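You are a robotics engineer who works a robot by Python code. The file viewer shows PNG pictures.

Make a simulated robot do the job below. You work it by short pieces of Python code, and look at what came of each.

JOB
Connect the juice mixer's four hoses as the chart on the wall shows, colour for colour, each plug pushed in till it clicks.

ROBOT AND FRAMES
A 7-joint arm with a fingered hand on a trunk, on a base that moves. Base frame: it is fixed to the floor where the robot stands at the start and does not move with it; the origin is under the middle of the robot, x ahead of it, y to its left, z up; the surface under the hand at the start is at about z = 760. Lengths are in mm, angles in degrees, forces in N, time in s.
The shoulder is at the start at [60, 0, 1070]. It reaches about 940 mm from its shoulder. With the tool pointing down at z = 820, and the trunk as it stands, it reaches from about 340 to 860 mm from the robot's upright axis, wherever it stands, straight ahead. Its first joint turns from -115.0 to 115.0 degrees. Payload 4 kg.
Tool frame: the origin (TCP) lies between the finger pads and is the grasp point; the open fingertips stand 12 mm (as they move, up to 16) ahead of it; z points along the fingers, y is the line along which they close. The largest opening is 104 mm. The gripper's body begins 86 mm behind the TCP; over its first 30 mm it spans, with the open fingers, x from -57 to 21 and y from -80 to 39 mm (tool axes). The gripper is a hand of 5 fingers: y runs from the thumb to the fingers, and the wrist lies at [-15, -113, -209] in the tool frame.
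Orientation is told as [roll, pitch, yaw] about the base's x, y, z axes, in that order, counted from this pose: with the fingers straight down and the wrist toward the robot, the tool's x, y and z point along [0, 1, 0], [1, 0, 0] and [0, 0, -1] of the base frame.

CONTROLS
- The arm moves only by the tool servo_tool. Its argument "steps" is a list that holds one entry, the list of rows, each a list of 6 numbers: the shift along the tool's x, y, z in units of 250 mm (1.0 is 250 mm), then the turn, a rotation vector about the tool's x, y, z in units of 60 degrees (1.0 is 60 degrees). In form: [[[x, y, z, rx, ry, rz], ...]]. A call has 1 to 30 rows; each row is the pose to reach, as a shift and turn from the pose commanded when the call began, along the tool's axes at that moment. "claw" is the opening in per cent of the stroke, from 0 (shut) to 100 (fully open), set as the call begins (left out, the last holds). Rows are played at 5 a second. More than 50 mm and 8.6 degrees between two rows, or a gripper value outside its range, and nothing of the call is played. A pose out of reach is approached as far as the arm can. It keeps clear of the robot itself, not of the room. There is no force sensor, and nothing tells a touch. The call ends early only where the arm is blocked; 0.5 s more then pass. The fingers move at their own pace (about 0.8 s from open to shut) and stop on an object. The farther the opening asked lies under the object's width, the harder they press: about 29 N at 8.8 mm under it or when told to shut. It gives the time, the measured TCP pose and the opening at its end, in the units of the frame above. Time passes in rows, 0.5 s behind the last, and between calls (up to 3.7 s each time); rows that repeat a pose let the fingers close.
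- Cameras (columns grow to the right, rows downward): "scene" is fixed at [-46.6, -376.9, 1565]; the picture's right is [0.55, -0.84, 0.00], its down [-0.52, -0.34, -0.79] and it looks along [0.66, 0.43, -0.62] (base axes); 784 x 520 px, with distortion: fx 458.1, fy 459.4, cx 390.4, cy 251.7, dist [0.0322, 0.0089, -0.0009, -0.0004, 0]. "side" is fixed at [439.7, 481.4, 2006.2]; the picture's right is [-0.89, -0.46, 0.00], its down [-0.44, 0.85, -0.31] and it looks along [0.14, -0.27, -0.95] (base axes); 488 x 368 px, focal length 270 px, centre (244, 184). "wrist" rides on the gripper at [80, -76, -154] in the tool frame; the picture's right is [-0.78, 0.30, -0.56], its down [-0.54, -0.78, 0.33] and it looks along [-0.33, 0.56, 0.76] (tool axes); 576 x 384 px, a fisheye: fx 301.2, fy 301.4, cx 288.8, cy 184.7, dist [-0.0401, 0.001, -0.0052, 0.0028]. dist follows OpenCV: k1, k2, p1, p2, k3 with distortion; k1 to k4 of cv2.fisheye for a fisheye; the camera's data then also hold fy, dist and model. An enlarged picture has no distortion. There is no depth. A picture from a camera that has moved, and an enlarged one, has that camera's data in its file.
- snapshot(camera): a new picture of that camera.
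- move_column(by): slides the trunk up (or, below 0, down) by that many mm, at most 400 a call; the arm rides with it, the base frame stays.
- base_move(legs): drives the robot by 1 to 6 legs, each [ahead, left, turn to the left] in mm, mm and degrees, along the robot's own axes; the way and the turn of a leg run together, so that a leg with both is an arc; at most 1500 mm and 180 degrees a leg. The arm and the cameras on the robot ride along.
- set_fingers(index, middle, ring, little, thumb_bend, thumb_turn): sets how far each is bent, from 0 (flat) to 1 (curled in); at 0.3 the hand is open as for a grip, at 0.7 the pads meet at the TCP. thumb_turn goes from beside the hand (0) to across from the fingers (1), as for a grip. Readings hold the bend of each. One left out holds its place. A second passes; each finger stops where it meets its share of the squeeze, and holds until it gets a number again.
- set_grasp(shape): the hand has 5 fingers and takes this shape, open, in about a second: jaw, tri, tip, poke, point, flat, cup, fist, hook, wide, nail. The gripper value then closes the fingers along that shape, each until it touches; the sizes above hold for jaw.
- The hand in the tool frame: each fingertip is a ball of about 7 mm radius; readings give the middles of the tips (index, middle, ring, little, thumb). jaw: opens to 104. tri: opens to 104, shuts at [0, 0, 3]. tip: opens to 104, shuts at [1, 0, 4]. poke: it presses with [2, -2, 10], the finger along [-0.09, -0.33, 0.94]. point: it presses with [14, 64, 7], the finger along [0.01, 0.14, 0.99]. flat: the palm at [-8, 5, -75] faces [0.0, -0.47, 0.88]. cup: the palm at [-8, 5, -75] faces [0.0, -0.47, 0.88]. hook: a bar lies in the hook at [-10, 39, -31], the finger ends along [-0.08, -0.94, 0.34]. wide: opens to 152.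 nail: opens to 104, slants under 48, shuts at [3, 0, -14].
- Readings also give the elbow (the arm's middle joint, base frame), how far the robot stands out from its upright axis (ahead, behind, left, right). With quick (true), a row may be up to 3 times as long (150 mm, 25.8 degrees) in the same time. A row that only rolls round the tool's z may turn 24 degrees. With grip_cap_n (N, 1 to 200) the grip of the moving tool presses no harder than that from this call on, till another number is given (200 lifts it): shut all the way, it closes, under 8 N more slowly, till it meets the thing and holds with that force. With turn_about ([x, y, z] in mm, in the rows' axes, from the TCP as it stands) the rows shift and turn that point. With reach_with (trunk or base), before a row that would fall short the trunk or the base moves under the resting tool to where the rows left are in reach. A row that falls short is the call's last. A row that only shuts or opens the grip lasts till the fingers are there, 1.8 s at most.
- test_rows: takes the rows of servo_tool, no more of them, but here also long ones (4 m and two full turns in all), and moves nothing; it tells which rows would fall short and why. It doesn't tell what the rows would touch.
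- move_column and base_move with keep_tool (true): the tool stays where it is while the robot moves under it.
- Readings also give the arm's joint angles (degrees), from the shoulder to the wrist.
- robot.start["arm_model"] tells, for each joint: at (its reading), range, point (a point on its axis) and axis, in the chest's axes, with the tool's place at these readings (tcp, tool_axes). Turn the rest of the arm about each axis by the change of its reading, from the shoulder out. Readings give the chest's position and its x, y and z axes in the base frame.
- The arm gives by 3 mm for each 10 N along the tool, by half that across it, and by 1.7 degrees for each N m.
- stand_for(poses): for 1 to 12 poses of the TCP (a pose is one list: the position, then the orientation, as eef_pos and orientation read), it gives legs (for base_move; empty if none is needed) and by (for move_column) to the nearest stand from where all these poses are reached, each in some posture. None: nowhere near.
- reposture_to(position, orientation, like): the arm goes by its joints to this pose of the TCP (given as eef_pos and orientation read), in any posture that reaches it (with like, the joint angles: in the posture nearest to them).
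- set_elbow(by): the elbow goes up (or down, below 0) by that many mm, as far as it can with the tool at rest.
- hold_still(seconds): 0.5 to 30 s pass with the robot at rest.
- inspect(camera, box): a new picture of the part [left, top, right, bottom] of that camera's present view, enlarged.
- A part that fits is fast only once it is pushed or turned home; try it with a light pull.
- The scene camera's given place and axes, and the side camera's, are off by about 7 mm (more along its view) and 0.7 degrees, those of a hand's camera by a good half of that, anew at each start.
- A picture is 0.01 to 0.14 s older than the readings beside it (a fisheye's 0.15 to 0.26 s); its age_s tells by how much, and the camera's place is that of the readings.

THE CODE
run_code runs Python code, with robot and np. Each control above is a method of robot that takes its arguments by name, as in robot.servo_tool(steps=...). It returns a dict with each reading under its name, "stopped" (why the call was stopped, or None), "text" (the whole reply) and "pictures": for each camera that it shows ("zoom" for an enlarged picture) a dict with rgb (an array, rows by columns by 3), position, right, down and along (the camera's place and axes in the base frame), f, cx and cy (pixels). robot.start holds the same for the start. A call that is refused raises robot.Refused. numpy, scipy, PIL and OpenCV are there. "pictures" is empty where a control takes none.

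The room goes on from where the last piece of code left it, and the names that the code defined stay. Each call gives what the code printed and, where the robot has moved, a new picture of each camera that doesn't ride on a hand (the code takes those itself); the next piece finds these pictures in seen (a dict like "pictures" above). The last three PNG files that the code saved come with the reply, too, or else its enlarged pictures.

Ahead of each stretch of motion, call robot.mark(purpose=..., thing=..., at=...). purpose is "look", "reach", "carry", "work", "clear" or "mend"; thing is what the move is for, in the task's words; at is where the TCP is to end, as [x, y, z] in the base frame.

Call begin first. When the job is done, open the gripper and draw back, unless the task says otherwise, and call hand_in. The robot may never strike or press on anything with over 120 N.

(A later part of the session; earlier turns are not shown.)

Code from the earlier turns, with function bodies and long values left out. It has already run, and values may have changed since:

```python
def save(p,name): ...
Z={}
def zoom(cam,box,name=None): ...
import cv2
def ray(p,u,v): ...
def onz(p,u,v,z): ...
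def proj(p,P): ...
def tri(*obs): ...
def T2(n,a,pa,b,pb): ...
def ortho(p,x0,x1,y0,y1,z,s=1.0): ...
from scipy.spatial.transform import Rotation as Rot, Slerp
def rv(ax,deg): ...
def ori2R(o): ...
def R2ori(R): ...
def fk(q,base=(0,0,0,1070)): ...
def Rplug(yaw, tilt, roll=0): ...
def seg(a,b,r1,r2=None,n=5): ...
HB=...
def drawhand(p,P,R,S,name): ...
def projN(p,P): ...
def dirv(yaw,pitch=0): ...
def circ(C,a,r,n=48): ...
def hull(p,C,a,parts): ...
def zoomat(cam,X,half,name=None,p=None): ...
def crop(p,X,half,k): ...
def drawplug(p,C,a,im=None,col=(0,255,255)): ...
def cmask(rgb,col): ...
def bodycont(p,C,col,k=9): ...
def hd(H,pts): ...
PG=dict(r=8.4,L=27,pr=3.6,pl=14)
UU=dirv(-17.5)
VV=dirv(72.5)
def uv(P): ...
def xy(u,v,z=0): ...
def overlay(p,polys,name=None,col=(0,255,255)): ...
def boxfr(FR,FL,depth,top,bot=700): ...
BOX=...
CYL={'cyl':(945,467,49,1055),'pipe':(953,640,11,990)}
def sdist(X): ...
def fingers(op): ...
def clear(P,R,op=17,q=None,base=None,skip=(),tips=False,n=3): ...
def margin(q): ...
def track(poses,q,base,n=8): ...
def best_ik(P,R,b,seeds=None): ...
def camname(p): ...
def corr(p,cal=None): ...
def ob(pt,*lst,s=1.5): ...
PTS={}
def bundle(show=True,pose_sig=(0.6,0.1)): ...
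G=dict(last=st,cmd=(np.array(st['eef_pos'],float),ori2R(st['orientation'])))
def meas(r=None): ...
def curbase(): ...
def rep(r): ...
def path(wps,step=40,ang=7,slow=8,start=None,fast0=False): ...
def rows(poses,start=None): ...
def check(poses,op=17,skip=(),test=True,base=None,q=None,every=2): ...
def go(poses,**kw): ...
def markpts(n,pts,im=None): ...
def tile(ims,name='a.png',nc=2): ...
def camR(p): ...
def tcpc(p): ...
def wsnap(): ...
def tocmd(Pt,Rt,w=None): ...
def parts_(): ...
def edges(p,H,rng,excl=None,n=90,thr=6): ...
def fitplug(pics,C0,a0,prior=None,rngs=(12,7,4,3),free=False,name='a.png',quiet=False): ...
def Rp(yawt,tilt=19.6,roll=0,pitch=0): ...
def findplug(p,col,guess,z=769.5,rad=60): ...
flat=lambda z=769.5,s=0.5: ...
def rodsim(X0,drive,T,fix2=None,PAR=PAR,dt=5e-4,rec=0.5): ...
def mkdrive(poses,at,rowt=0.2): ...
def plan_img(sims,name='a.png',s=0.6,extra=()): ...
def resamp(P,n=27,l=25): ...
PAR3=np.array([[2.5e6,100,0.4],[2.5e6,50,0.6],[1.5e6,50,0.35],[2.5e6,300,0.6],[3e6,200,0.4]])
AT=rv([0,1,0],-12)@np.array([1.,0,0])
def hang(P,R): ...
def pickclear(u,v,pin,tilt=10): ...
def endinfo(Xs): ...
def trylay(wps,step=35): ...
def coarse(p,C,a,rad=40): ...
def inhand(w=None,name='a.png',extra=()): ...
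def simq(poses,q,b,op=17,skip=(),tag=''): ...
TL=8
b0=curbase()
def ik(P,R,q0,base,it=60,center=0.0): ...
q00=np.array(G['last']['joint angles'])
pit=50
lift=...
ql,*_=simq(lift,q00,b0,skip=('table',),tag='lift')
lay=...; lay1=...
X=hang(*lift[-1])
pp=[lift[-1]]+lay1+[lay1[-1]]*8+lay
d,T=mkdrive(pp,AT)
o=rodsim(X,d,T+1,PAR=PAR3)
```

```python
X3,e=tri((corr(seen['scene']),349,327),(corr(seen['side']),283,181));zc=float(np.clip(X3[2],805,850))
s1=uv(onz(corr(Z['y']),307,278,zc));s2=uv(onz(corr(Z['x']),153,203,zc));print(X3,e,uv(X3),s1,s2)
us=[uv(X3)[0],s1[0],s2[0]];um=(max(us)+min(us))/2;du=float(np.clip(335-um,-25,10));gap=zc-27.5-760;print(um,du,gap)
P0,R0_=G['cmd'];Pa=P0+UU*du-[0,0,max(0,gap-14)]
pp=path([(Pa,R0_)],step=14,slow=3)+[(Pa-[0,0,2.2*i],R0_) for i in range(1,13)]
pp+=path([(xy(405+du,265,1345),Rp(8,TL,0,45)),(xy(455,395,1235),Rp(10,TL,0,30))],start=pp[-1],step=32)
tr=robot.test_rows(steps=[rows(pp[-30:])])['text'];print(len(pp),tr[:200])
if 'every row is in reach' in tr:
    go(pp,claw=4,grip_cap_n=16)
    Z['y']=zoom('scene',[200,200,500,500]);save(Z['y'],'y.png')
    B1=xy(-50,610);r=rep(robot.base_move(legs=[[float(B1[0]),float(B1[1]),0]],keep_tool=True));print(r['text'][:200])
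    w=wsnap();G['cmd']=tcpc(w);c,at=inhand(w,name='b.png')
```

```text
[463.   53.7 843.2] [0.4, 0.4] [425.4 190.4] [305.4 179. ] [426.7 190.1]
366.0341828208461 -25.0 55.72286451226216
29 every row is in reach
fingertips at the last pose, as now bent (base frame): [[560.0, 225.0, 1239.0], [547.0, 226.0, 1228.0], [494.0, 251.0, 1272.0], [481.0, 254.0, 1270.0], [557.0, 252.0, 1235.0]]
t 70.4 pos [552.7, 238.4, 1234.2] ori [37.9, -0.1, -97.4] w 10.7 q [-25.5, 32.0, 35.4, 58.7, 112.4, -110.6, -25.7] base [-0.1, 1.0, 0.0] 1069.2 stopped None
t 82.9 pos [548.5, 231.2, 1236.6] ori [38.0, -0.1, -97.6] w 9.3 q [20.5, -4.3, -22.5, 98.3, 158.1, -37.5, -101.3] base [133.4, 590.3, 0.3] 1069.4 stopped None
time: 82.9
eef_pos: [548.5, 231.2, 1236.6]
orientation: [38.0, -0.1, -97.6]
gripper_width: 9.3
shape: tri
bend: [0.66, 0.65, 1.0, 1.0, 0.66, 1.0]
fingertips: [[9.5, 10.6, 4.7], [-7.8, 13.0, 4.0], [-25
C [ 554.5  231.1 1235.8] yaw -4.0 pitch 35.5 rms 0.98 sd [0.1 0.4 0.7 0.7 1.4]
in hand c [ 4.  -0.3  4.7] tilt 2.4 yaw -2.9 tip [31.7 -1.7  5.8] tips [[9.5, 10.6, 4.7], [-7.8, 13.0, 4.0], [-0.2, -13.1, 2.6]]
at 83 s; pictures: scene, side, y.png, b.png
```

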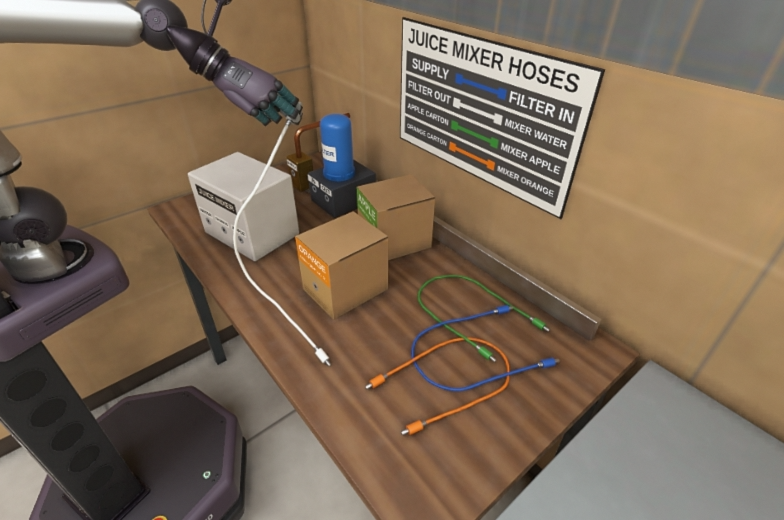

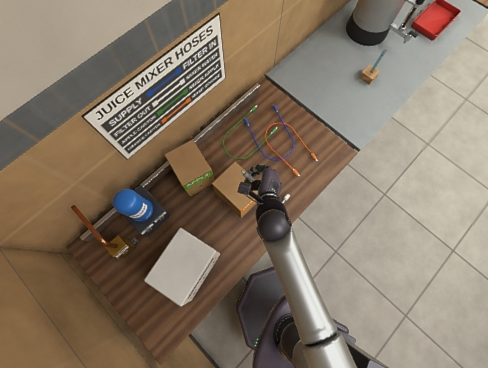

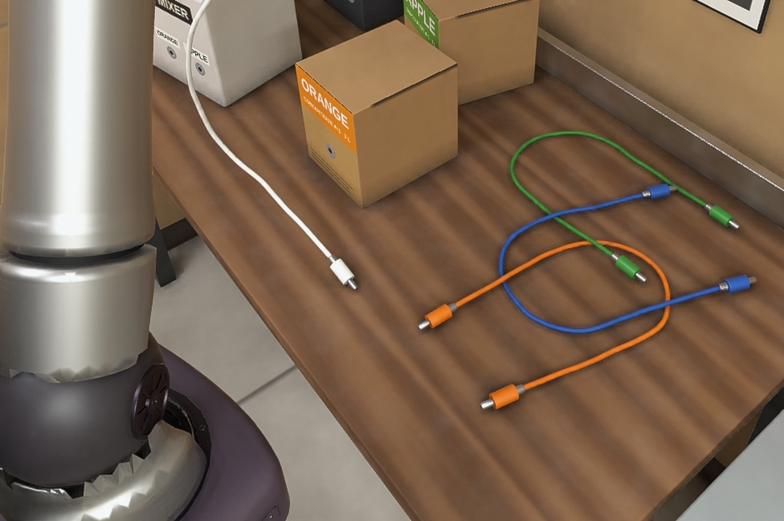

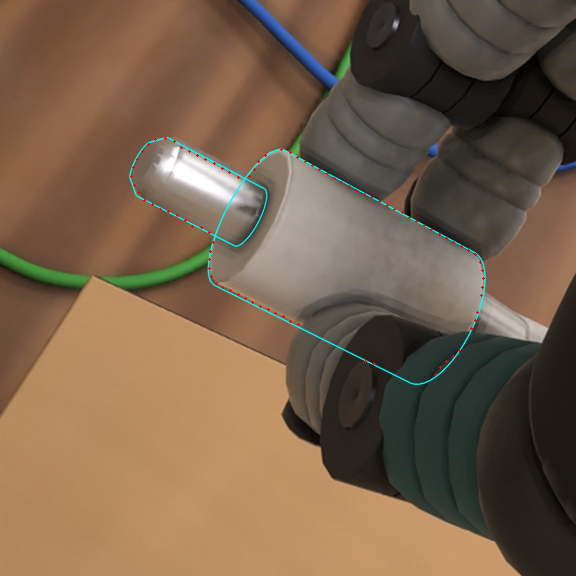

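```python
def plugpose(S,yaw,gap,roll=0,pitch=0,ih=None):
    c,at=ih or G['ih'];t=np.degrees(np.arctan2(at[2],at[0]));ys=np.degrees(np.arcsin(at[1]))
    Rb=Rplug(yaw,t,roll);a=dirv(yaw);v=Rb@at;ax=np.cross(v,a)
    if np.linalg.norm(ax)>1e-9:Rb=rv(ax,np.degrees(np.arcsin(np.linalg.norm(ax))))@Rb
    Rb=rv(Rplug(yaw,0,roll)[:,1],pitch)@Rb
    tip=c+at*(PG['L']/2+PG['pl']);return np.array(S)-a*gap-Rb@tip,Rb
Z['wo1']=zoomat('wrist',(PTS['out']+PTS['in'])/2,48,None,w)
Sout=PTS['out']*[1,1,0]+[0,0,820.3];pre=plugpose(Sout,-17.5,10,-20,4)
print(uv(pre[0]),pre[0],clear(*pre))
go(path([(xy(505,520,1160),Rp(15,TL,0,20)),(xy(560,600,1085),Rp(12,TL,-5,14))],step=36,slow=12),grip_cap_n=10)
w=wsnap();Z['wo2']=zoomat('wrist',(PTS['out']+PTS['in'])/2,48,None,w);Z['wo2s']=zoomat('wrist',PTS['supply'],48,None,w)
go(path([(xy(618,668,1010),Rp(8,TL,-14,3)),(pre[0]+[0,0,80]-UU*4,pre[1]),pre],step=32,slow=4))
w=wsnap();Z['ih']=corr(zoomat('wrist',tcpc(w)[0]+tcpc(w)[1]@[12,0,5],55,None,w));Z['so']=zoomat('scene',Sout,40,None);Z['do']=zoomat('side',Sout,40,None)
tile([Z[k]['rgb'] for k in ('wo1','wo2','wo2s','ih')],'a.png');tile([Z['so']['rgb'],Z['do']['rgb']],'b.png')
```

```text
[649.  688.2] [825.9 461.2 822.5] [('filter', 26), ('mixer', 27), ('cyl', 31)]
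t 86.3 pos [716.3, 402.5, 1084.4] ori [22.2, -4.6, -96.7] w 10.6 q [1.5, 20.9, -6.2, 91.7, 130.6, -56.0, -58.7] base [133.4, 590.2, 0.3] 1069.3 stopped None
t 89.7 pos [826.5, 461.5, 822.3] ori [7.3, -19.8, -110.6] w 3.2 q [-6.5, 79.8, -6.7, 36.6, 133.3, -88.1, -51.5] base [133.4, 590.2, 0.3] 1071.5 stopped None
at 90 s; pictures: scene, side, a.png, b.png
```

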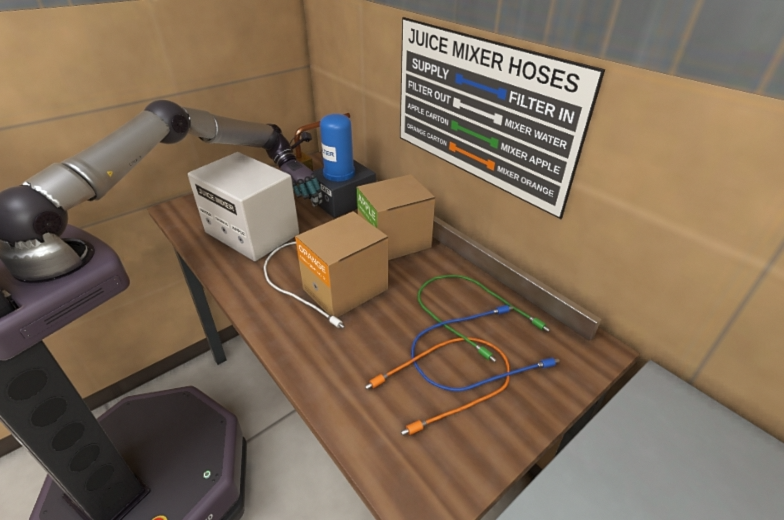

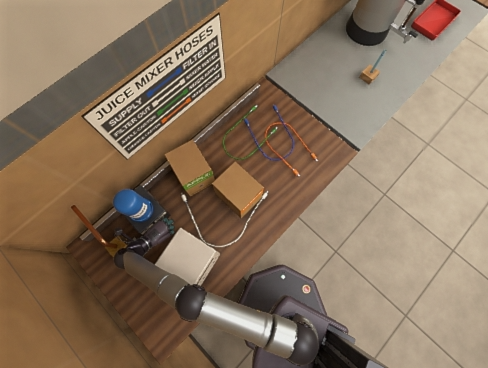

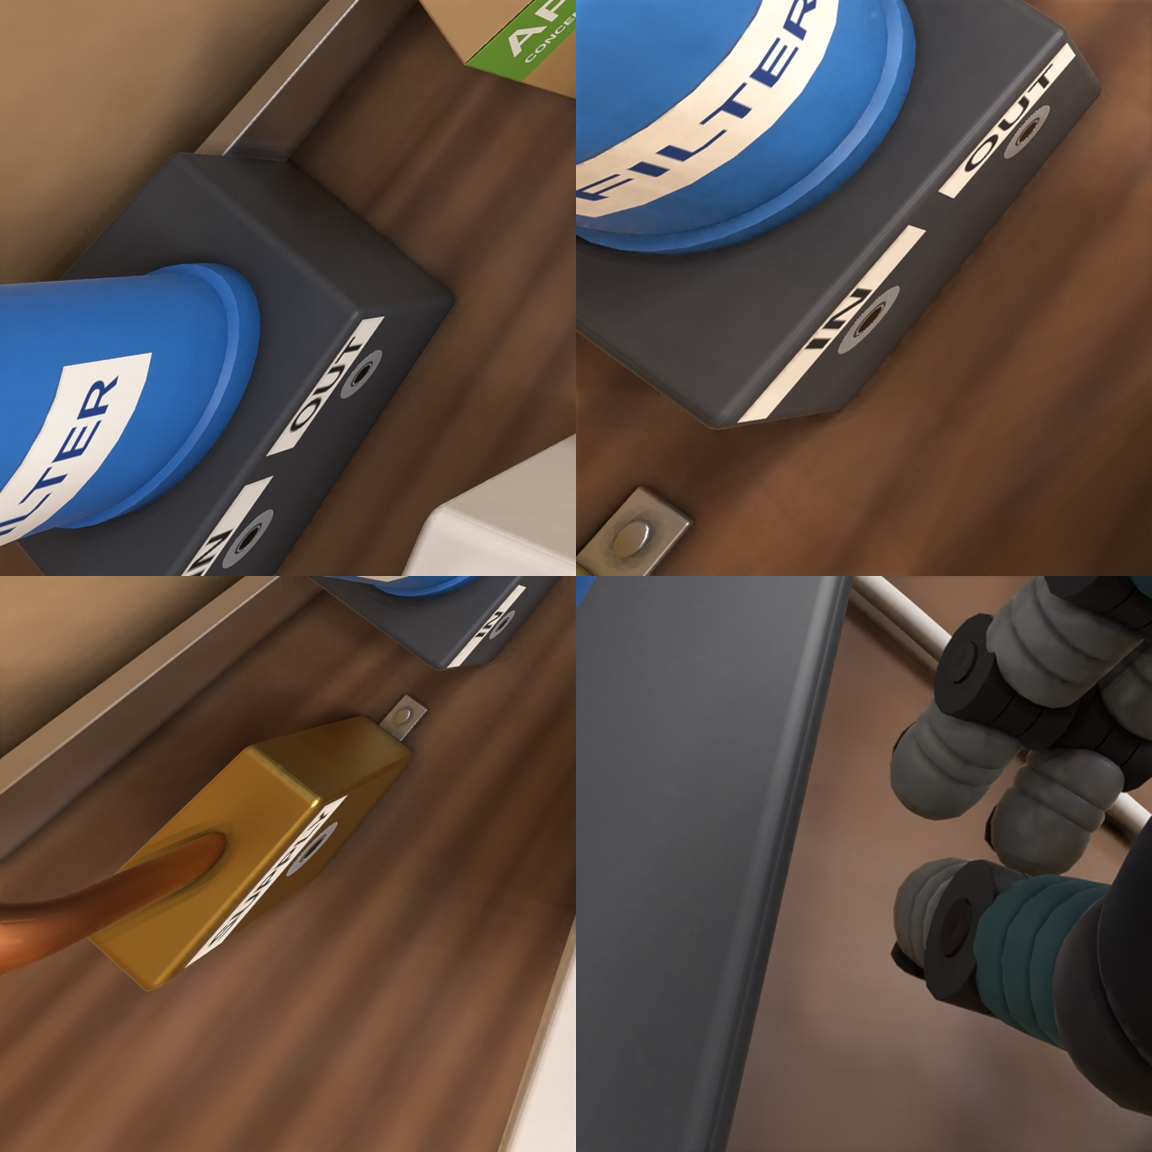

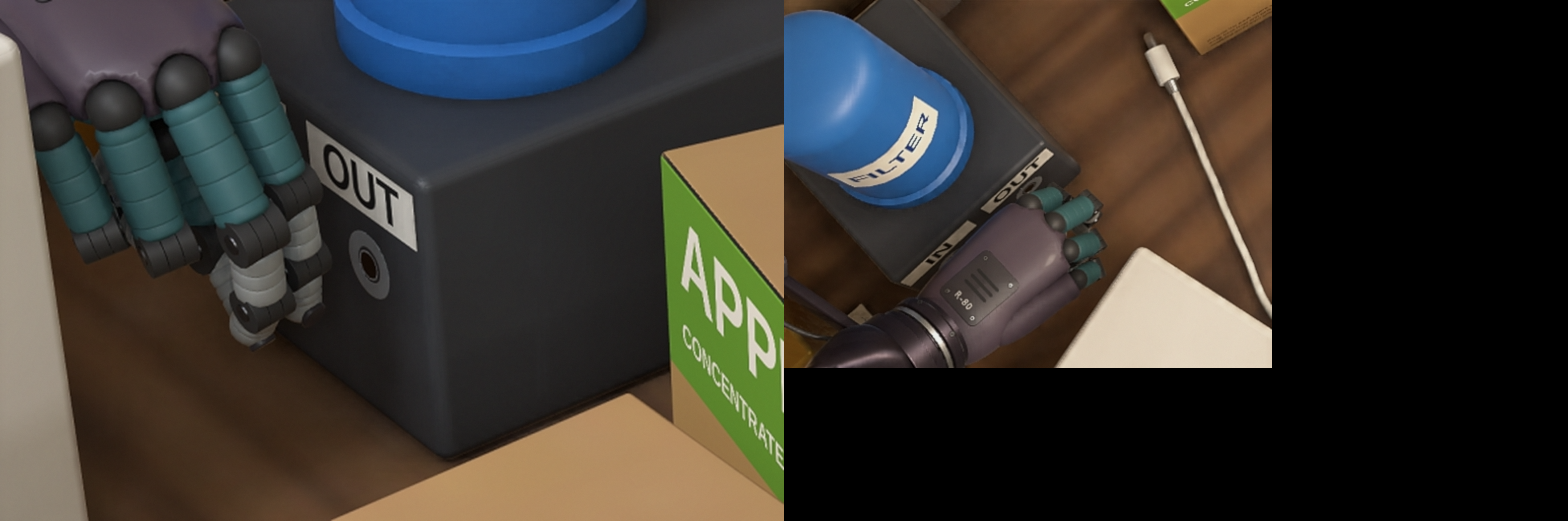

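```python
ob('out','wo1',(361,374),'wo2',(451,131));ob('in','wo1',(248,539),'wo2',(293,319),'wo2s',(502,49));ob('supply','wo2s',(313,274))
bundle(show=('out','in','supply','corange','mapple','W1'))
print([uv(PTS[k]) for k in ('out','in','supply')])
ps=corr(zoom('side',[165,175,285,265],'x'));pc=corr(zoom('scene',[240,215,400,345],'y'))
```

```text
scene [ 4.08  1.48 -0.78  0.15  0.11 -0.25]
side [-0.33 -3.13  2.39 -0.08 -0.02 -0.06]
wrist [ -2.36   1.08 -12.27  -0.21   0.09  -0.11]
W1 [503.2  -7.3 770.4] +- [0.7 0.7 1.4]
corange [538.9 214.7 820.6] +- [1.  1.1 1.4]
in [886.1 517.2 820.7] +- [1.5 1.3 1.5]
mapple [570.  504.6 820.7] +- [1.5 1.6 1.5]
out [864.9 448.6 820.8] +- [1.4 1.2 1.4]
supply [925.8 644.6 820.7] +- [1.9 1.7 1.5]
big []
[array([689.9, 687.9]), array([689.5, 759.7]), array([689.1, 893.2])]
at 90 s; pictures: x.png, y.png
```

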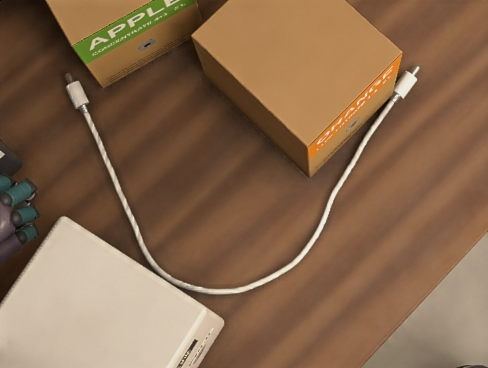

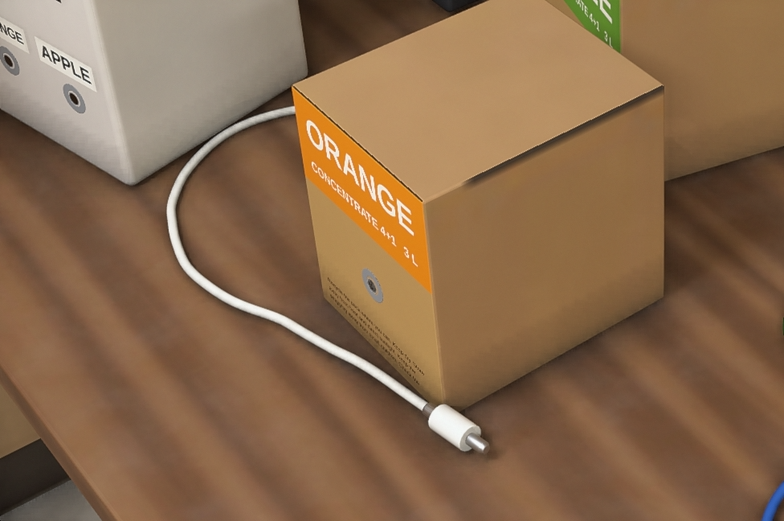

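```python
def yawof(a): return np.degrees(np.arctan2(a[1],a[0]))
p1=corr(zoomat('side',onz(ps,77,94,768.5),40,'w1s'));C=onz(ps,77,94,768.5);a=onz(ps,67,73,768.5)-onz(ps,85,110,768.5);a/=np.linalg.norm(a)
W1,aW1=fitplug([p1],coarse(p1,C,a,10),a,prior=flat(768.7,0.3),name='a.png');print(uv(W1),yawof(aW1)+17.5)
C=onz(pc,452,426,768.5);a=onz(pc,487,448,768.5)-onz(pc,425,408,768.5);a/=np.linalg.norm(a);p2=corr(zoomat('scene',C,65,'w2s'))
W2,aW2=fitplug([p2],coarse(p2,C,a,10),a,prior=flat(768.7,0.3),name='b.png');print(uv(W2),yawof(aW2)+17.5)
# boxes from the fit
BOX['orange']=boxfr(PTS['orFR'][:2],PTS['orFL'][:2],168,931);BOX['apple']=boxfr(PTS['apFR'][:2],PTS['apFL'][:2],168,931)
BOX['filter']=boxfr(xy(689.5,656)[:2],xy(689.5,791)[:2],168,863);BOX['supply']=boxfr(xy(689,860)[:2],xy(689,927)[:2],62,870)
BOX['mixer']=boxfr((567,462),(584,690),166,961);CYL['cyl']=(*xy(765,724)[:2],48,1055);CYL['pipe']=(*xy(719,893)[:2],11,990)
for n,C,a in (('W1',W1,aW1),('W2',W2,aW2)):
    for t in (8,12,16,20):
        print(n,t,[(ro,clear(C-a*4+[0,0,3],Rplug(yawof(a),t,ro),28,skip=('table',),tips=True,n=2)) for ro in (-6,0,6)])
hp=[(85,110),(97,145),(115,188),(133,228),(152,264),(185,287),(220,293),(260,282),(298,260),(320,228),(333,195),(355,160),(380,122),(398,97)]
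HW=np.array([onz(ps,*q,763.5) for q in hp]);print([uv(x).round().tolist() for x in HW],np.linalg.norm(np.diff(HW,axis=0),axis=1).sum())
```

```text
C [844.3 318.1 768.7] yaw -33.6 pitch 0.0 rms 0.47 sd [0.4 0.3 0.3 1.2 1.7]
[709.6 557.2] -16.130087706712352
C [511.7 135.  768.7] yaw -97.4 pitch 0.4 rms 0.44 sd [0.3 0.3 0.3 0.9 1.2]
[447.4 282.7] -79.92261805451348
W1 8 [(-6, [('cyl', -20), ('apple', -16)]), (0, [('apple', -16), ('cyl', -6)]), (6, [('apple', -16), ('cyl', 12)])]
W1 12 [(-6, [('apple', -13), ('cyl', -8)]), (0, [('apple', -13), ('cyl', 4)]), (6, [('apple', -13), ('cyl', 20)])]
W1 16 [(-6, [('apple', -11), ('filter', 4)]), (0, [('apple', -11), ('cyl', 15)]), (6, [('apple', -12), ('filter', 28)])]
W1 20 [(-6, [('apple', -9), ('filter', 5)]), (0, [('apple', -11), ('filter', 15)]), (6, [('apple', -11), ('filter', 27)])]
W2 8 [(-6, [('orange', -63), ('apple', 66)]), (0, [('orange', -52), ('apple', 89)]), (6, [('orange', -46), ('apple', 113)])]
W2 12 [(-6, [('orange', -63), ('apple', 63)]), (0, [('orange', -55), ('apple', 86)]), (6, [('orange', -48), ('apple', 110)])]
W2 16 [(-6, [('orange', -66), ('apple', 61)]), (0, [('orange', -58), ('apple', 84)]), (6, [('orange', -52), ('apple', 107)])]
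W2 20 [(-6, [('orange', -70), ('apple', 61)]), (0, [('orange', -62), ('apple', 83)]), (6, [('orange', -56), ('apple', 106)])]
[[690.0, 563.0], [649.0, 581.0], [597.0, 599.0], [549.0, 615.0], [505.0, 627.0], [461.0, 618.0], [428.0, 596.0], [406.0, 556.0], [393.0, 510.0], [401.0, 467.0], [416.0, 431.0], [427.0, 384.0], [437.0, 332.0], [443.0, 296.0]] 595.1227159763232
at 90 s; pictures: a.png, w2s.png, b.png
```

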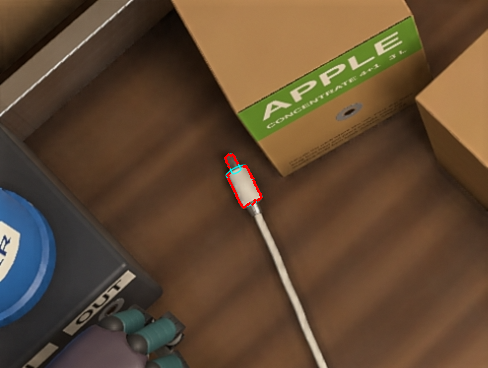

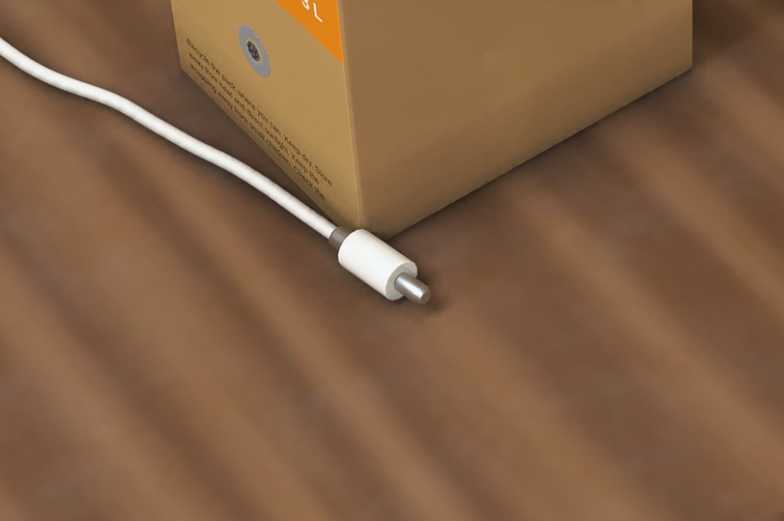

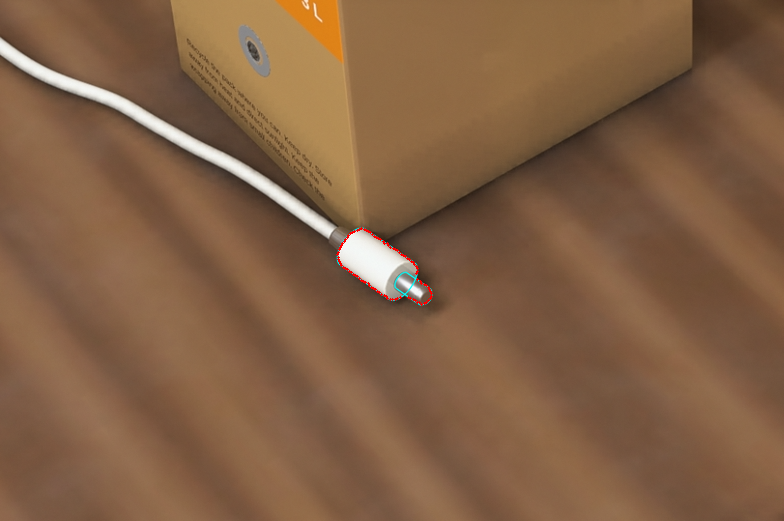

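```python
def clearmap(pin,tilt,ro,us,vs,op=26):
    R=Rp(pin,tilt,ro);S=np.vstack([HB,fingers(op)]);off=S[:,:3]@R.T
    P=np.array([xy(u,v,772) for u in us for v in vs]);X=(P[:,None]+off).reshape(-1,3)
    d=np.min([v for k,v in sdist(X).items() if k!='table'],0).reshape(len(P),-1)-S[:,3]
    return d.min(1).reshape(len(us),len(vs))
us=np.arange(740,280,-10);vs=np.arange(760,140,-10);ims=[]
for pin in (-40,-25,-10,5,20,40,260,240,200):
    m=clearmap(pin,12,-3,us,vs);im=np.zeros(m.shape+(3,),np.uint8)+255;im[m<0]=(200,200,200);im[m>=8]=(150,255,150);im[(m>=0)&(m<8)]=(255,255,150);im[m>=20]=(60,200,60)
    im=cv2.resize(im,None,fx=7,fy=7,interpolation=cv2.INTER_NEAREST);px=lambda P:np.stack([(765-np.asarray(P)[...,:2]@VV[:2])*.7,(745-np.asarray(P)[...,:2]@UU[:2])*.7],-1).astype(np.int32)
    for k in ('mixer','orange','apple','filter'):
        c,R,h=BOX[k];cv2.polylines(im,[px([c+R@(h*[i,j,0]) for i,j in [(1,1),(1,-1),(-1,-1),(-1,1)]])],True,(0,0,0),1)
    cv2.polylines(im,[px(np.vstack([W1,HW,W2]))],False,(255,0,0),1)
    for u in (400,500,600,700):cv2.putText(im,str(u),(0,int((745-u)*.7)),0,.35,(0,0,200))
    for v in (200,300,400,500,600,700):cv2.putText(im,str(v),(int((765-v)*.7),318),0,.35,(0,0,200))
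    cv2.putText(im,'pin %d'%pin,(340,20),0,.6,(0,0,0));ims.append(im)
tile(ims,'a.png',3)
```

```text
at 90 s; pictures: a.png
```

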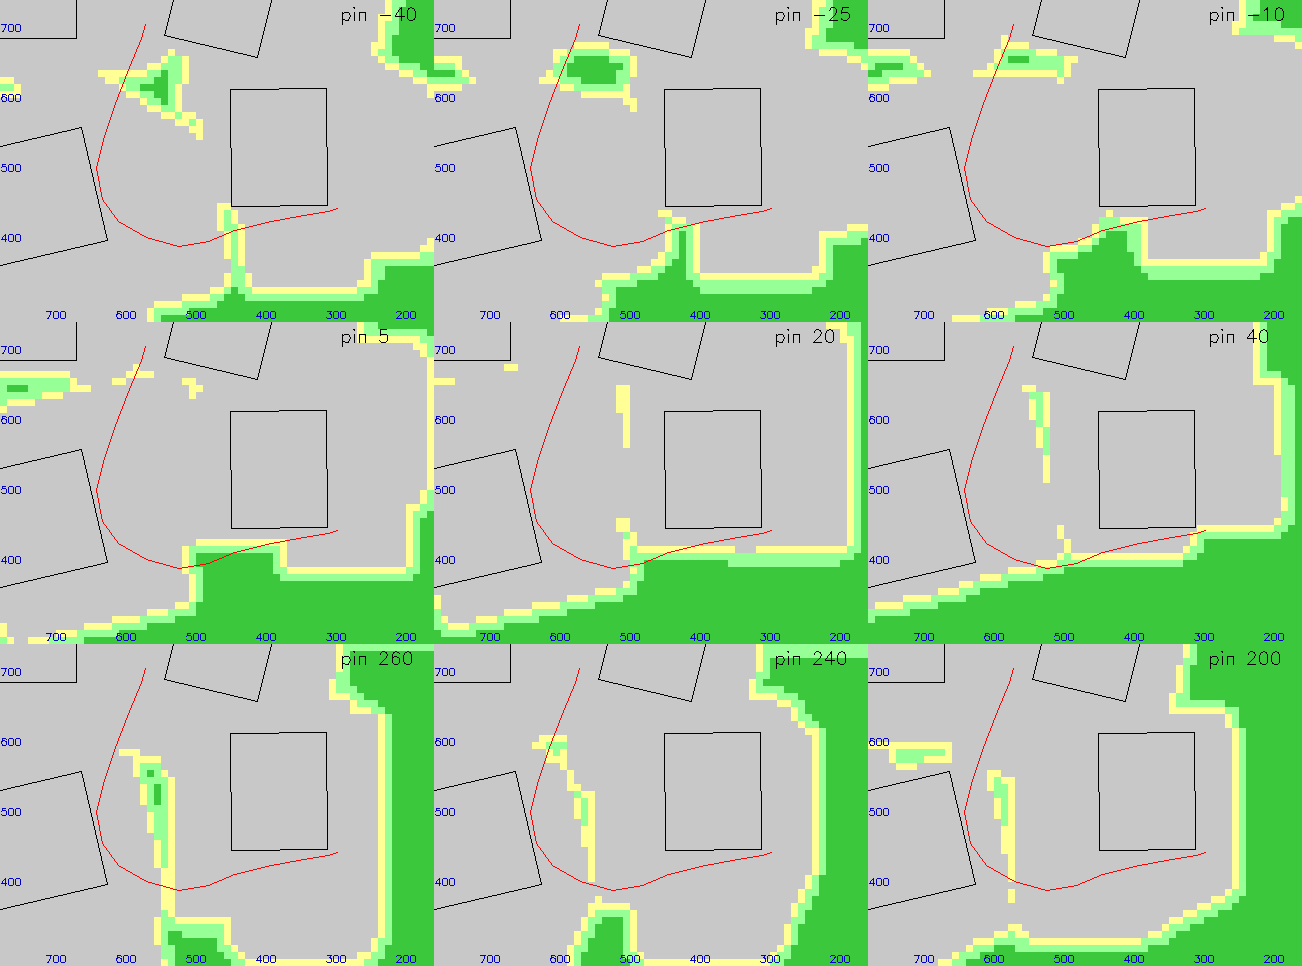

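```python
def pose6(x): return xy(x[0],x[1],x[2]),Rp(x[3],x[4],x[5])
def to6(P,R):
    # inverse of pose6: R = Rz(yaw)*Rx(roll)*Ry(tilt)
    M=Rplug(-17.5,0).T@R;z,x,y=Rot.from_matrix(M).as_euler('ZXY',degrees=True)
    return np.array([*uv(P),P[2],-z,y,x])
def pclear(poses,op=17,skip=('table',),plug=False):
    S=np.vstack([HB,fingers(op)]+([np.array(seg((-70,0,-8),(28,0,9),5,4,8)+seg((-5,0,2),(12,0,5),10,10,3))] if plug else []))
    X=np.vstack([p+S[:,:3]@R.T for p,R in poses]);d=np.min([v for k,v in sdist(X).items() if k not in skip],0).reshape(len(poses),-1)-S[:,3]
    return d.min(1)
def optpath(a,b,init,op=17,cap=18,n=500,plug=False,seed=0,zmin=785,verbose=True):
    rg=np.random.default_rng(seed);Wp=np.array(init,float);sc=np.array([1,1,1,4,4,4.])
    def cost(Wp):
        A=np.vstack([a,Wp,b]);s=np.linspace(0,len(A)-1,8*len(A)-7);X=np.stack([np.interp(s,np.arange(len(A)),A[:,i]) for i in range(6)],1)
        d=pclear([pose6(x) for x in X],op,plug=plug);D=np.diff(A,axis=0)*sc
        return (np.maximum(0,cap-d)**2).mean()*3+np.linalg.norm(D,axis=1).sum()*0.1+np.linalg.norm(np.diff(D,axis=0),axis=1).sum()*0.03+(np.maximum(0,zmin-Wp[:,2])**2).sum(),d
    c,d=cost(Wp)
    for i in range(n):
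        Wn=Wp.copy();Wn[rg.integers(len(Wp))]+=rg.normal(size=6)*8/sc*(rg.random(6)<0.5)*(1.5-1.2*i/n);cn,dn=cost(Wn)
        if cn<c:Wp,c,d=Wn,cn,dn
    if verbose:print(Wp.round(),'\n',d.round())
    return Wp
cur=to6(*G['cmd']);print(cur,np.allclose(pose6(cur)[1],G['cmd'][1],atol=1e-3))
for g in [(652,579,772,-25,12,0),(652,579,772,-25,18,0),(652,579,772,-25,18,5),(645,582,772,-25,15,5),(600,560,775,-38,15,5),(595,565,775,-35,12,8)]:
    print(g,clear(*pose6(g),26,skip=('table',),tips=True))
Wp=optpath(cur,np.array([650,580,800,-24,16,3.]),[[645,660,845,-3,15,-10],[640,600,835,-12,17,0]],op=26)
```

```text
[649.  688.2 822.5  -3.1   7.4 -19.8] True
(652, 579, 772, -25, 12, 0) [('filter', 22), ('cyl', 27), ('mixer', 31)]
(652, 579, 772, -25, 18, 0) [('mixer', 21), ('filter', 24), ('cyl', 28)]
(652, 579, 772, -25, 18, 5) [('mixer', 20), ('filter', 29), ('cyl', 44)]
(645, 582, 772, -25, 15, 5) [('mixer', 18), ('filter', 31), ('cyl', 44)]
(600, 560, 775, -38, 15, 5) [('mixer', -7), ('apple', 49), ('filter', 74)]
(595, 565, 775, -35, 12, 8) [('mixer', -13), ('apple', 47), ('filter', 79)]
[[657. 707. 853.   6.  20.   2.]
 [679. 572. 845. -12.  24.  14.]] 
 [26. 25. 24. 23. 21. 20. 19. 18. 16. 14. 13. 10. 12. 13. 15. 18. 17. 21.
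 19. 18. 17. 18. 19. 21. 21.]
at 90 s; pictures: none, as the robot has not moved
```

```python
res=[]
for pin in (-20,-25,-30,-35,-40,-45):
  for u in range(590,630,5):
    for v in range(530,590,8):
      c1=max((pclear([pose6((u,v,782,pin,t,ro))],26)[0],t,ro) for t in (4,10,16) for ro in (-6,0))
      pu,pv=u+58*np.cos(np.radians(pin)),v+58*np.sin(np.radians(pin))
      c2=pclear([pose6((pu-4,pv+2,772,pin,12,-4))],27)[0];res.append((min(c1[0],c2),pin,u,v,c1[1:],round(pu),round(pv),round(c1[0]),round(c2)))
for x in sorted(res,reverse=True)[:10]:print(x)
Wp=optpath(cur,np.array([652,579,795,-24,14,0.]),[[645,660,860,-3,15,-10],[640,600,860,-12,17,0]],op=26,seed=2,n=900)
```

```text
(np.float64(24.79265518472762), -30, 605, 546, (4, -6), 655, 517, 25, 26)
(np.float64(24.52534555310411), -35, 600, 546, (4, 0), 648, 513, 26, 25)
(np.float64(24.093244413533334), -30, 600, 538, (4, -6), 650, 509, 24, 27)
(np.float64(23.20794290102547), -35, 605, 546, (4, -6), 653, 513, 29, 23)
(np.float64(23.00475846650042), -30, 610, 554, (4, 0), 660, 525, 25, 23)
(np.float64(22.62213733089817), -35, 605, 554, (4, 0), 653, 521, 25, 23)
(np.float64(22.539354542132624), -25, 610, 546, (4, -6), 663, 521, 23, 23)
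(np.float64(22.180255579263623), -30, 605, 538, (4, -6), 655, 509, 29, 22)
(np.float64(21.975690852052466), -35, 600, 554, (4, 0), 648, 521, 22, 27)
(np.float64(21.795402604128327), -35, 595, 546, (4, -6), 643, 513, 22, 23)
[[656. 659. 917.   1.  16.  -6.]
 [656. 602. 900.  -9.  16.   5.]] 
 [26. 24. 22. 21. 20. 17. 17. 18. 20. 22. 19. 17. 17. 18. 20. 23. 29. 21.
 18. 18. 19. 21. 23. 23. 24.]
at 90 s; pictures: none, as the robot has not moved
```

```python
g=np.array([652,579,795,-22,10,0.])
robot.mark(purpose='mend',thing='white hose',at=[float(v) for v in xy(652,579,772)])
pp=path([pose6(x) for x in [(652,668,900,0,14,-9),(656,604,895,-9,15,3)]]+[pose6(g)],step=28,slow=6)
print(pclear(pp,26).round());q,e,m,c=simq(pp,np.array(G['last']['joint angles']),curbase(),op=26,skip=('table',))
tr=robot.test_rows(steps=[rows(pp)])['text'];print(tr[:100])
if c>8 and 'every row is in reach' in tr:
    go(pp,claw=26);print(G['last']['fingertips'])
    w=wsnap();Pc,Rc=tcpc(w);Z['w6']=corr(zoomat('wrist',Pc+Rc@[30,0,25],110,'w6',w))
    zoomat('wrist',[786,240,821],60,'w6c',w)
    save(w,'w.png')
```

```text
[25. 23. 20. 15.  3.  8. 16. 19. 22. 24. 23. 23.]
 12 rows; end q [ 18.  76.  22.  43. 122. -83. -38.] err 0 margin 28 jump 8 ('cyl', 3, 4)
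every row is in reach
fingertips at the last pose, as now bent (base frame): [[799.0, 344.0, 792.0],
at 90 s; pictures: scene, side
```

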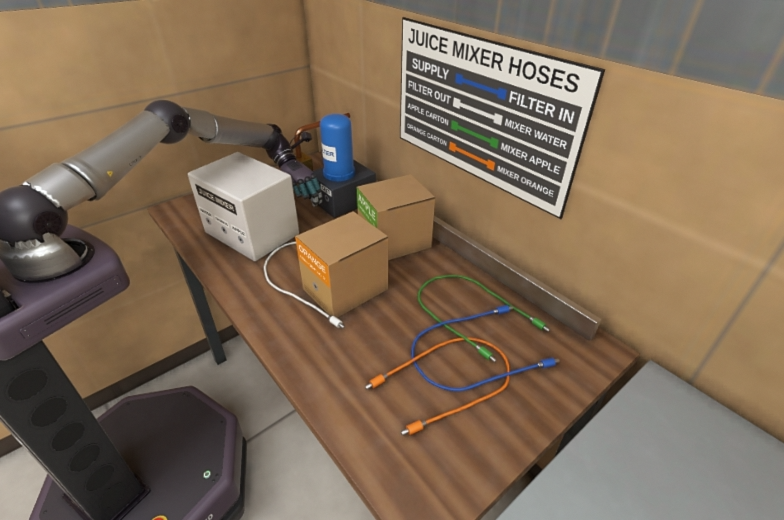

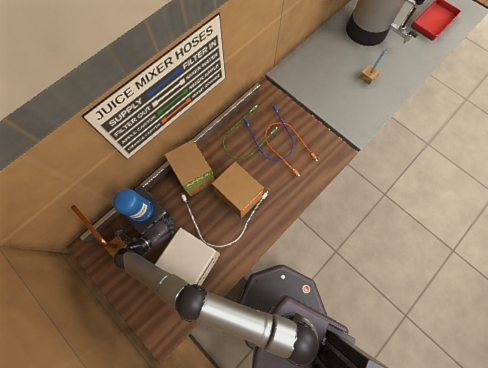

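```python
def optpath(a,b,init,op=17,cap=18,n=500,plug=False,seed=0,zmin=785,verbose=True,pre=(),post=()):
    rg=np.random.default_rng(seed);Wp=np.array(init,float);sc=np.array([1,1,1,4,4,4.]);s0=pose6(a)
    def cost(Wp):
        A=np.vstack([a,*pre,Wp,*post,b]);d=pclear(path([pose6(x) for x in A[1:]],step=14,ang=3.5,slow=14,start=s0),op,plug=plug);D=np.diff(A,axis=0)*sc
        return (np.maximum(0,cap-d)**2).mean()*3+max(0,cap-d.min())**2*0.3+np.linalg.norm(D,axis=1).sum()*0.1+np.linalg.norm(np.diff(D,axis=0),axis=1).sum()*0.03+(np.maximum(0,zmin-Wp[:,2])**2).sum(),d
    c,d=cost(Wp)
    for i in range(n):
        Wn=Wp.copy();Wn[rg.integers(len(Wp))]+=rg.normal(size=6)*8/sc*(rg.random(6)<0.5)*(1.5-1.2*i/n);cn,dn=cost(Wn)
        if cn<c:Wp,c,d=Wn,cn,dn
    if verbose:print(Wp.round(),'\n',d.round())
    return [*pre,*Wp,*post,b]
def safe_go(pp,op=17,cmin=8,skip=('table',),**kw):
    q,e,m,c=simq(pp,np.array(G['last']['joint angles']),curbase(),op=op,skip=skip)
    tr=robot.test_rows(steps=[rows(pp[:30])])['text']
    if c>=cmin and 'every row is in reach' in tr and e<5:
        go(pp,**kw);return True
    print('NOT RUN',tr[:600]);return False
A=optpath(cur,g,[(648,668,900,0,16,-6),(648,604,900,-7,17,5)],op=26,n=600)
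pp=path([pose6(x) for x in A],step=28,slow=6)
if safe_go(pp,26,claw=26):
    print(G['last']['fingertips'])
    w=wsnap();Pc,Rc=tcpc(w);Z['w6']=corr(zoomat('wrist',Pc+Rc@[30,0,25],110,'w6',w))
    zoomat('wrist',[786,240,821],60,'w6c',w)
    save(w,'w.png')
```

```text
[[657. 655. 924.  -6.  17.  -7.]
 [650. 600. 896. -13.  17.   1.]] 
 [25. 24. 23. 22. 21. 20. 18. 18. 19. 20. 18. 18. 21. 20. 18. 19. 21. 22.
 23. 24. 23.]
 13 rows; end q [ 19.  76.  22.  43. 121. -84. -38.] err 0 margin 27 jump 6 ('cyl', 18, 3)
t 93.3 pos [795.9, 356.2, 795.4] ori [10.2, 0.3, -129.2] w 26.3 q [10.1, 73.7, -0.2, 45.0, 142.7, -76.4, -43.4] base [133.4, 590.2, 0.3] 1069.4 stopped None
[[9.0, 20.7, 3.7], [-9.6, 21.3, 3.6], [-24.7, -7.2, -55.2], [-36.5, -8.6, -61.2], [0.3, -22.0, 3.1]]
at 93 s; pictures: scene, side, w6.png, w6c.png, w.png
```

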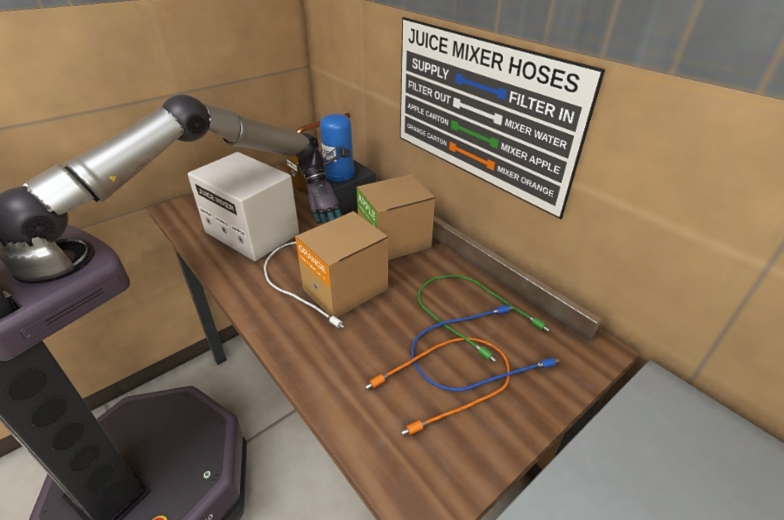

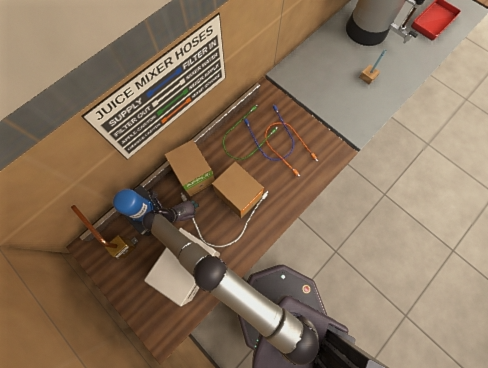

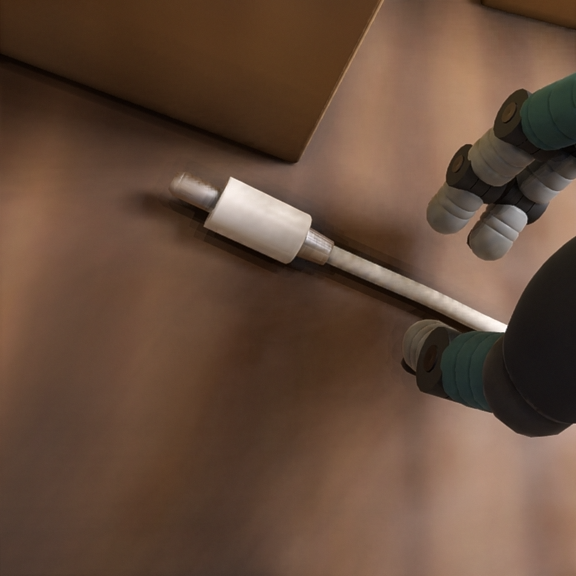

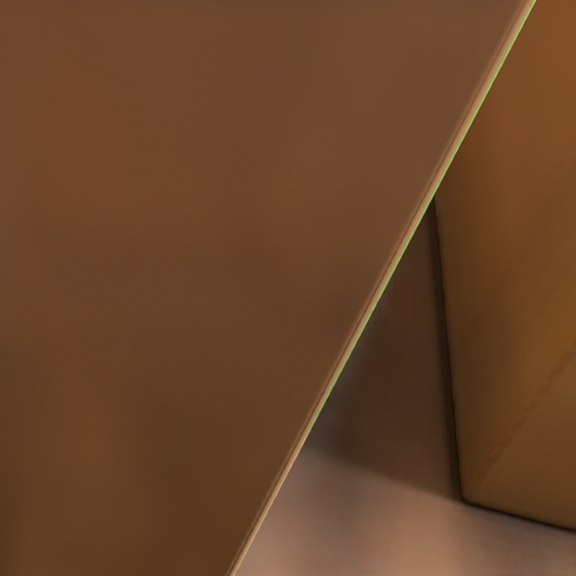

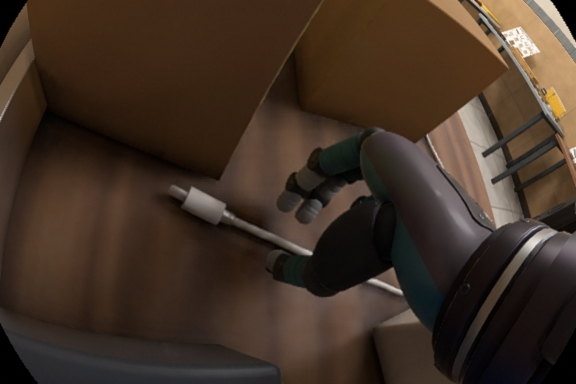

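```python
hx=[onz(Z['w6'],*q,z) for q,z in [((340,259),767),((420,293),765.5),((500,328),764.5)]];print([uv(x) for x in hx])
print('corner',uv(onz(Z['w6'],297,162,760)),uv(PTS['apFL']))
d=hx[0]-hx[2];d[2]=0;d/=np.linalg.norm(d);Pt=hx[2]+d*((Pc-hx[2])@d);Pt[2]=772.6;print(uv(Pt),yawof(d)+17.5)
t1=tocmd(Pt,Rp(-22,10,-2),w)
pull=[(628,578,777,-25,6,-2),(610,562,779,-28,4,-2),(603,551,779,-31,4,-2)]
pp=path([pose6(x) for x in pull],start=t1,step=12,ang=3,slow=4);cl=pclear(pp,8);print(cl.round())
if cl.min()>8:
    go(path([t1],step=12,slow=3));go([G['cmd']]*2,claw=1,grip_cap_n=9);print(G['last']['fingertips'])
    go(pp);w=wsnap();Pc,Rc=tcpc(w);Z['w7']=corr(zoomat('wrist',Pc+Rc@[30,0,15],110,'w7',w))
```

```text
[array([680.8, 565.9]), array([652.5, 574.6]), array([622.3, 584.4])]
corner [695.4 529.7] [694.9 530.1]
[651.2 575.3] -17.60204313120245
[24. 24. 20. 17. 18. 20. 22.]
t 94.5 pos [793.8, 352.7, 773.6] ori [10.0, -1.9, -129.5] w 26.3 q [9.8, 77.5, -0.6, 41.6, 141.7, -77.8, -43.0] base [133.4, 590.2, 0.3] 1069.4 stopped None
t 96.4 pos [795.9, 353.2, 775.7] ori [10.1, -1.9, -129.5] w 0.0 q [9.7, 77.6, -0.6, 41.4, 141.7, -77.9, -43.1] base [133.4, 590.2, 0.3] 1069.4 stopped None
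[[10.0, 3.0, 4.0], [-8.3, 6.4, 4.6], [-24.3, -6.8, -57.4], [-35.9, -8.0, -62.8], [-0.6, -10.3, 4.9]]
t 98.4 pos [741.9, 344.2, 779.3] ori [4.3, -1.9, -138.3] w 0.0 q [15.3, 74.0, 5.5, 47.9, 141.5, -82.9, -39.6] base [133.4, 590.2, 0.3] 1072.8 stopped None
at 98 s; pictures: scene, side, w7.png
```

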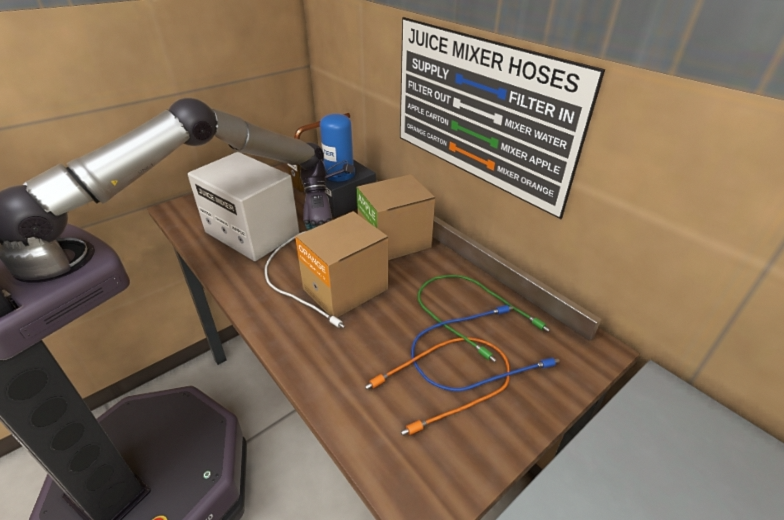

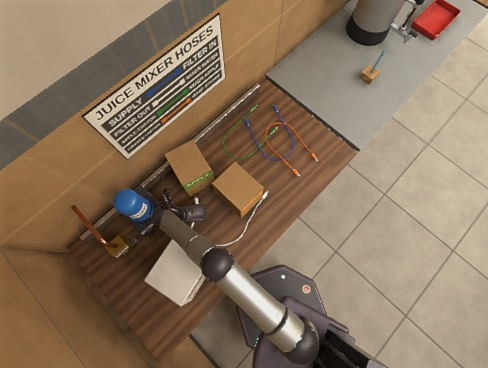

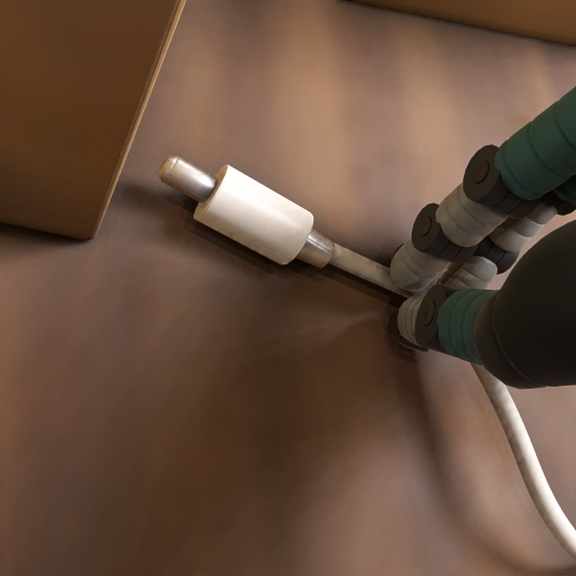

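```python
C=onz(Z['w7'],254,214,768.7);print(uv(C))
go([G['cmd']]*2,claw=29)
w=wsnap();Pc,Rc=tcpc(w);Z['w7']=corr(zoomat('wrist',Pc+Rc@[30,0,15],110,'w7',w))
zoom('side',[165,175,285,265],'x')
```

```text
[655.  524.9]
t 100.1 pos [741.8, 343.9, 779.3] ori [4.3, -1.9, -138.3] w 31.0 q [15.3, 74.0, 5.5, 47.9, 141.5, -83.0, -39.6] base [133.4, 590.2, 0.3] 1072.8 stopped None
at 100 s; pictures: scene, side, w7.png, x.png
```

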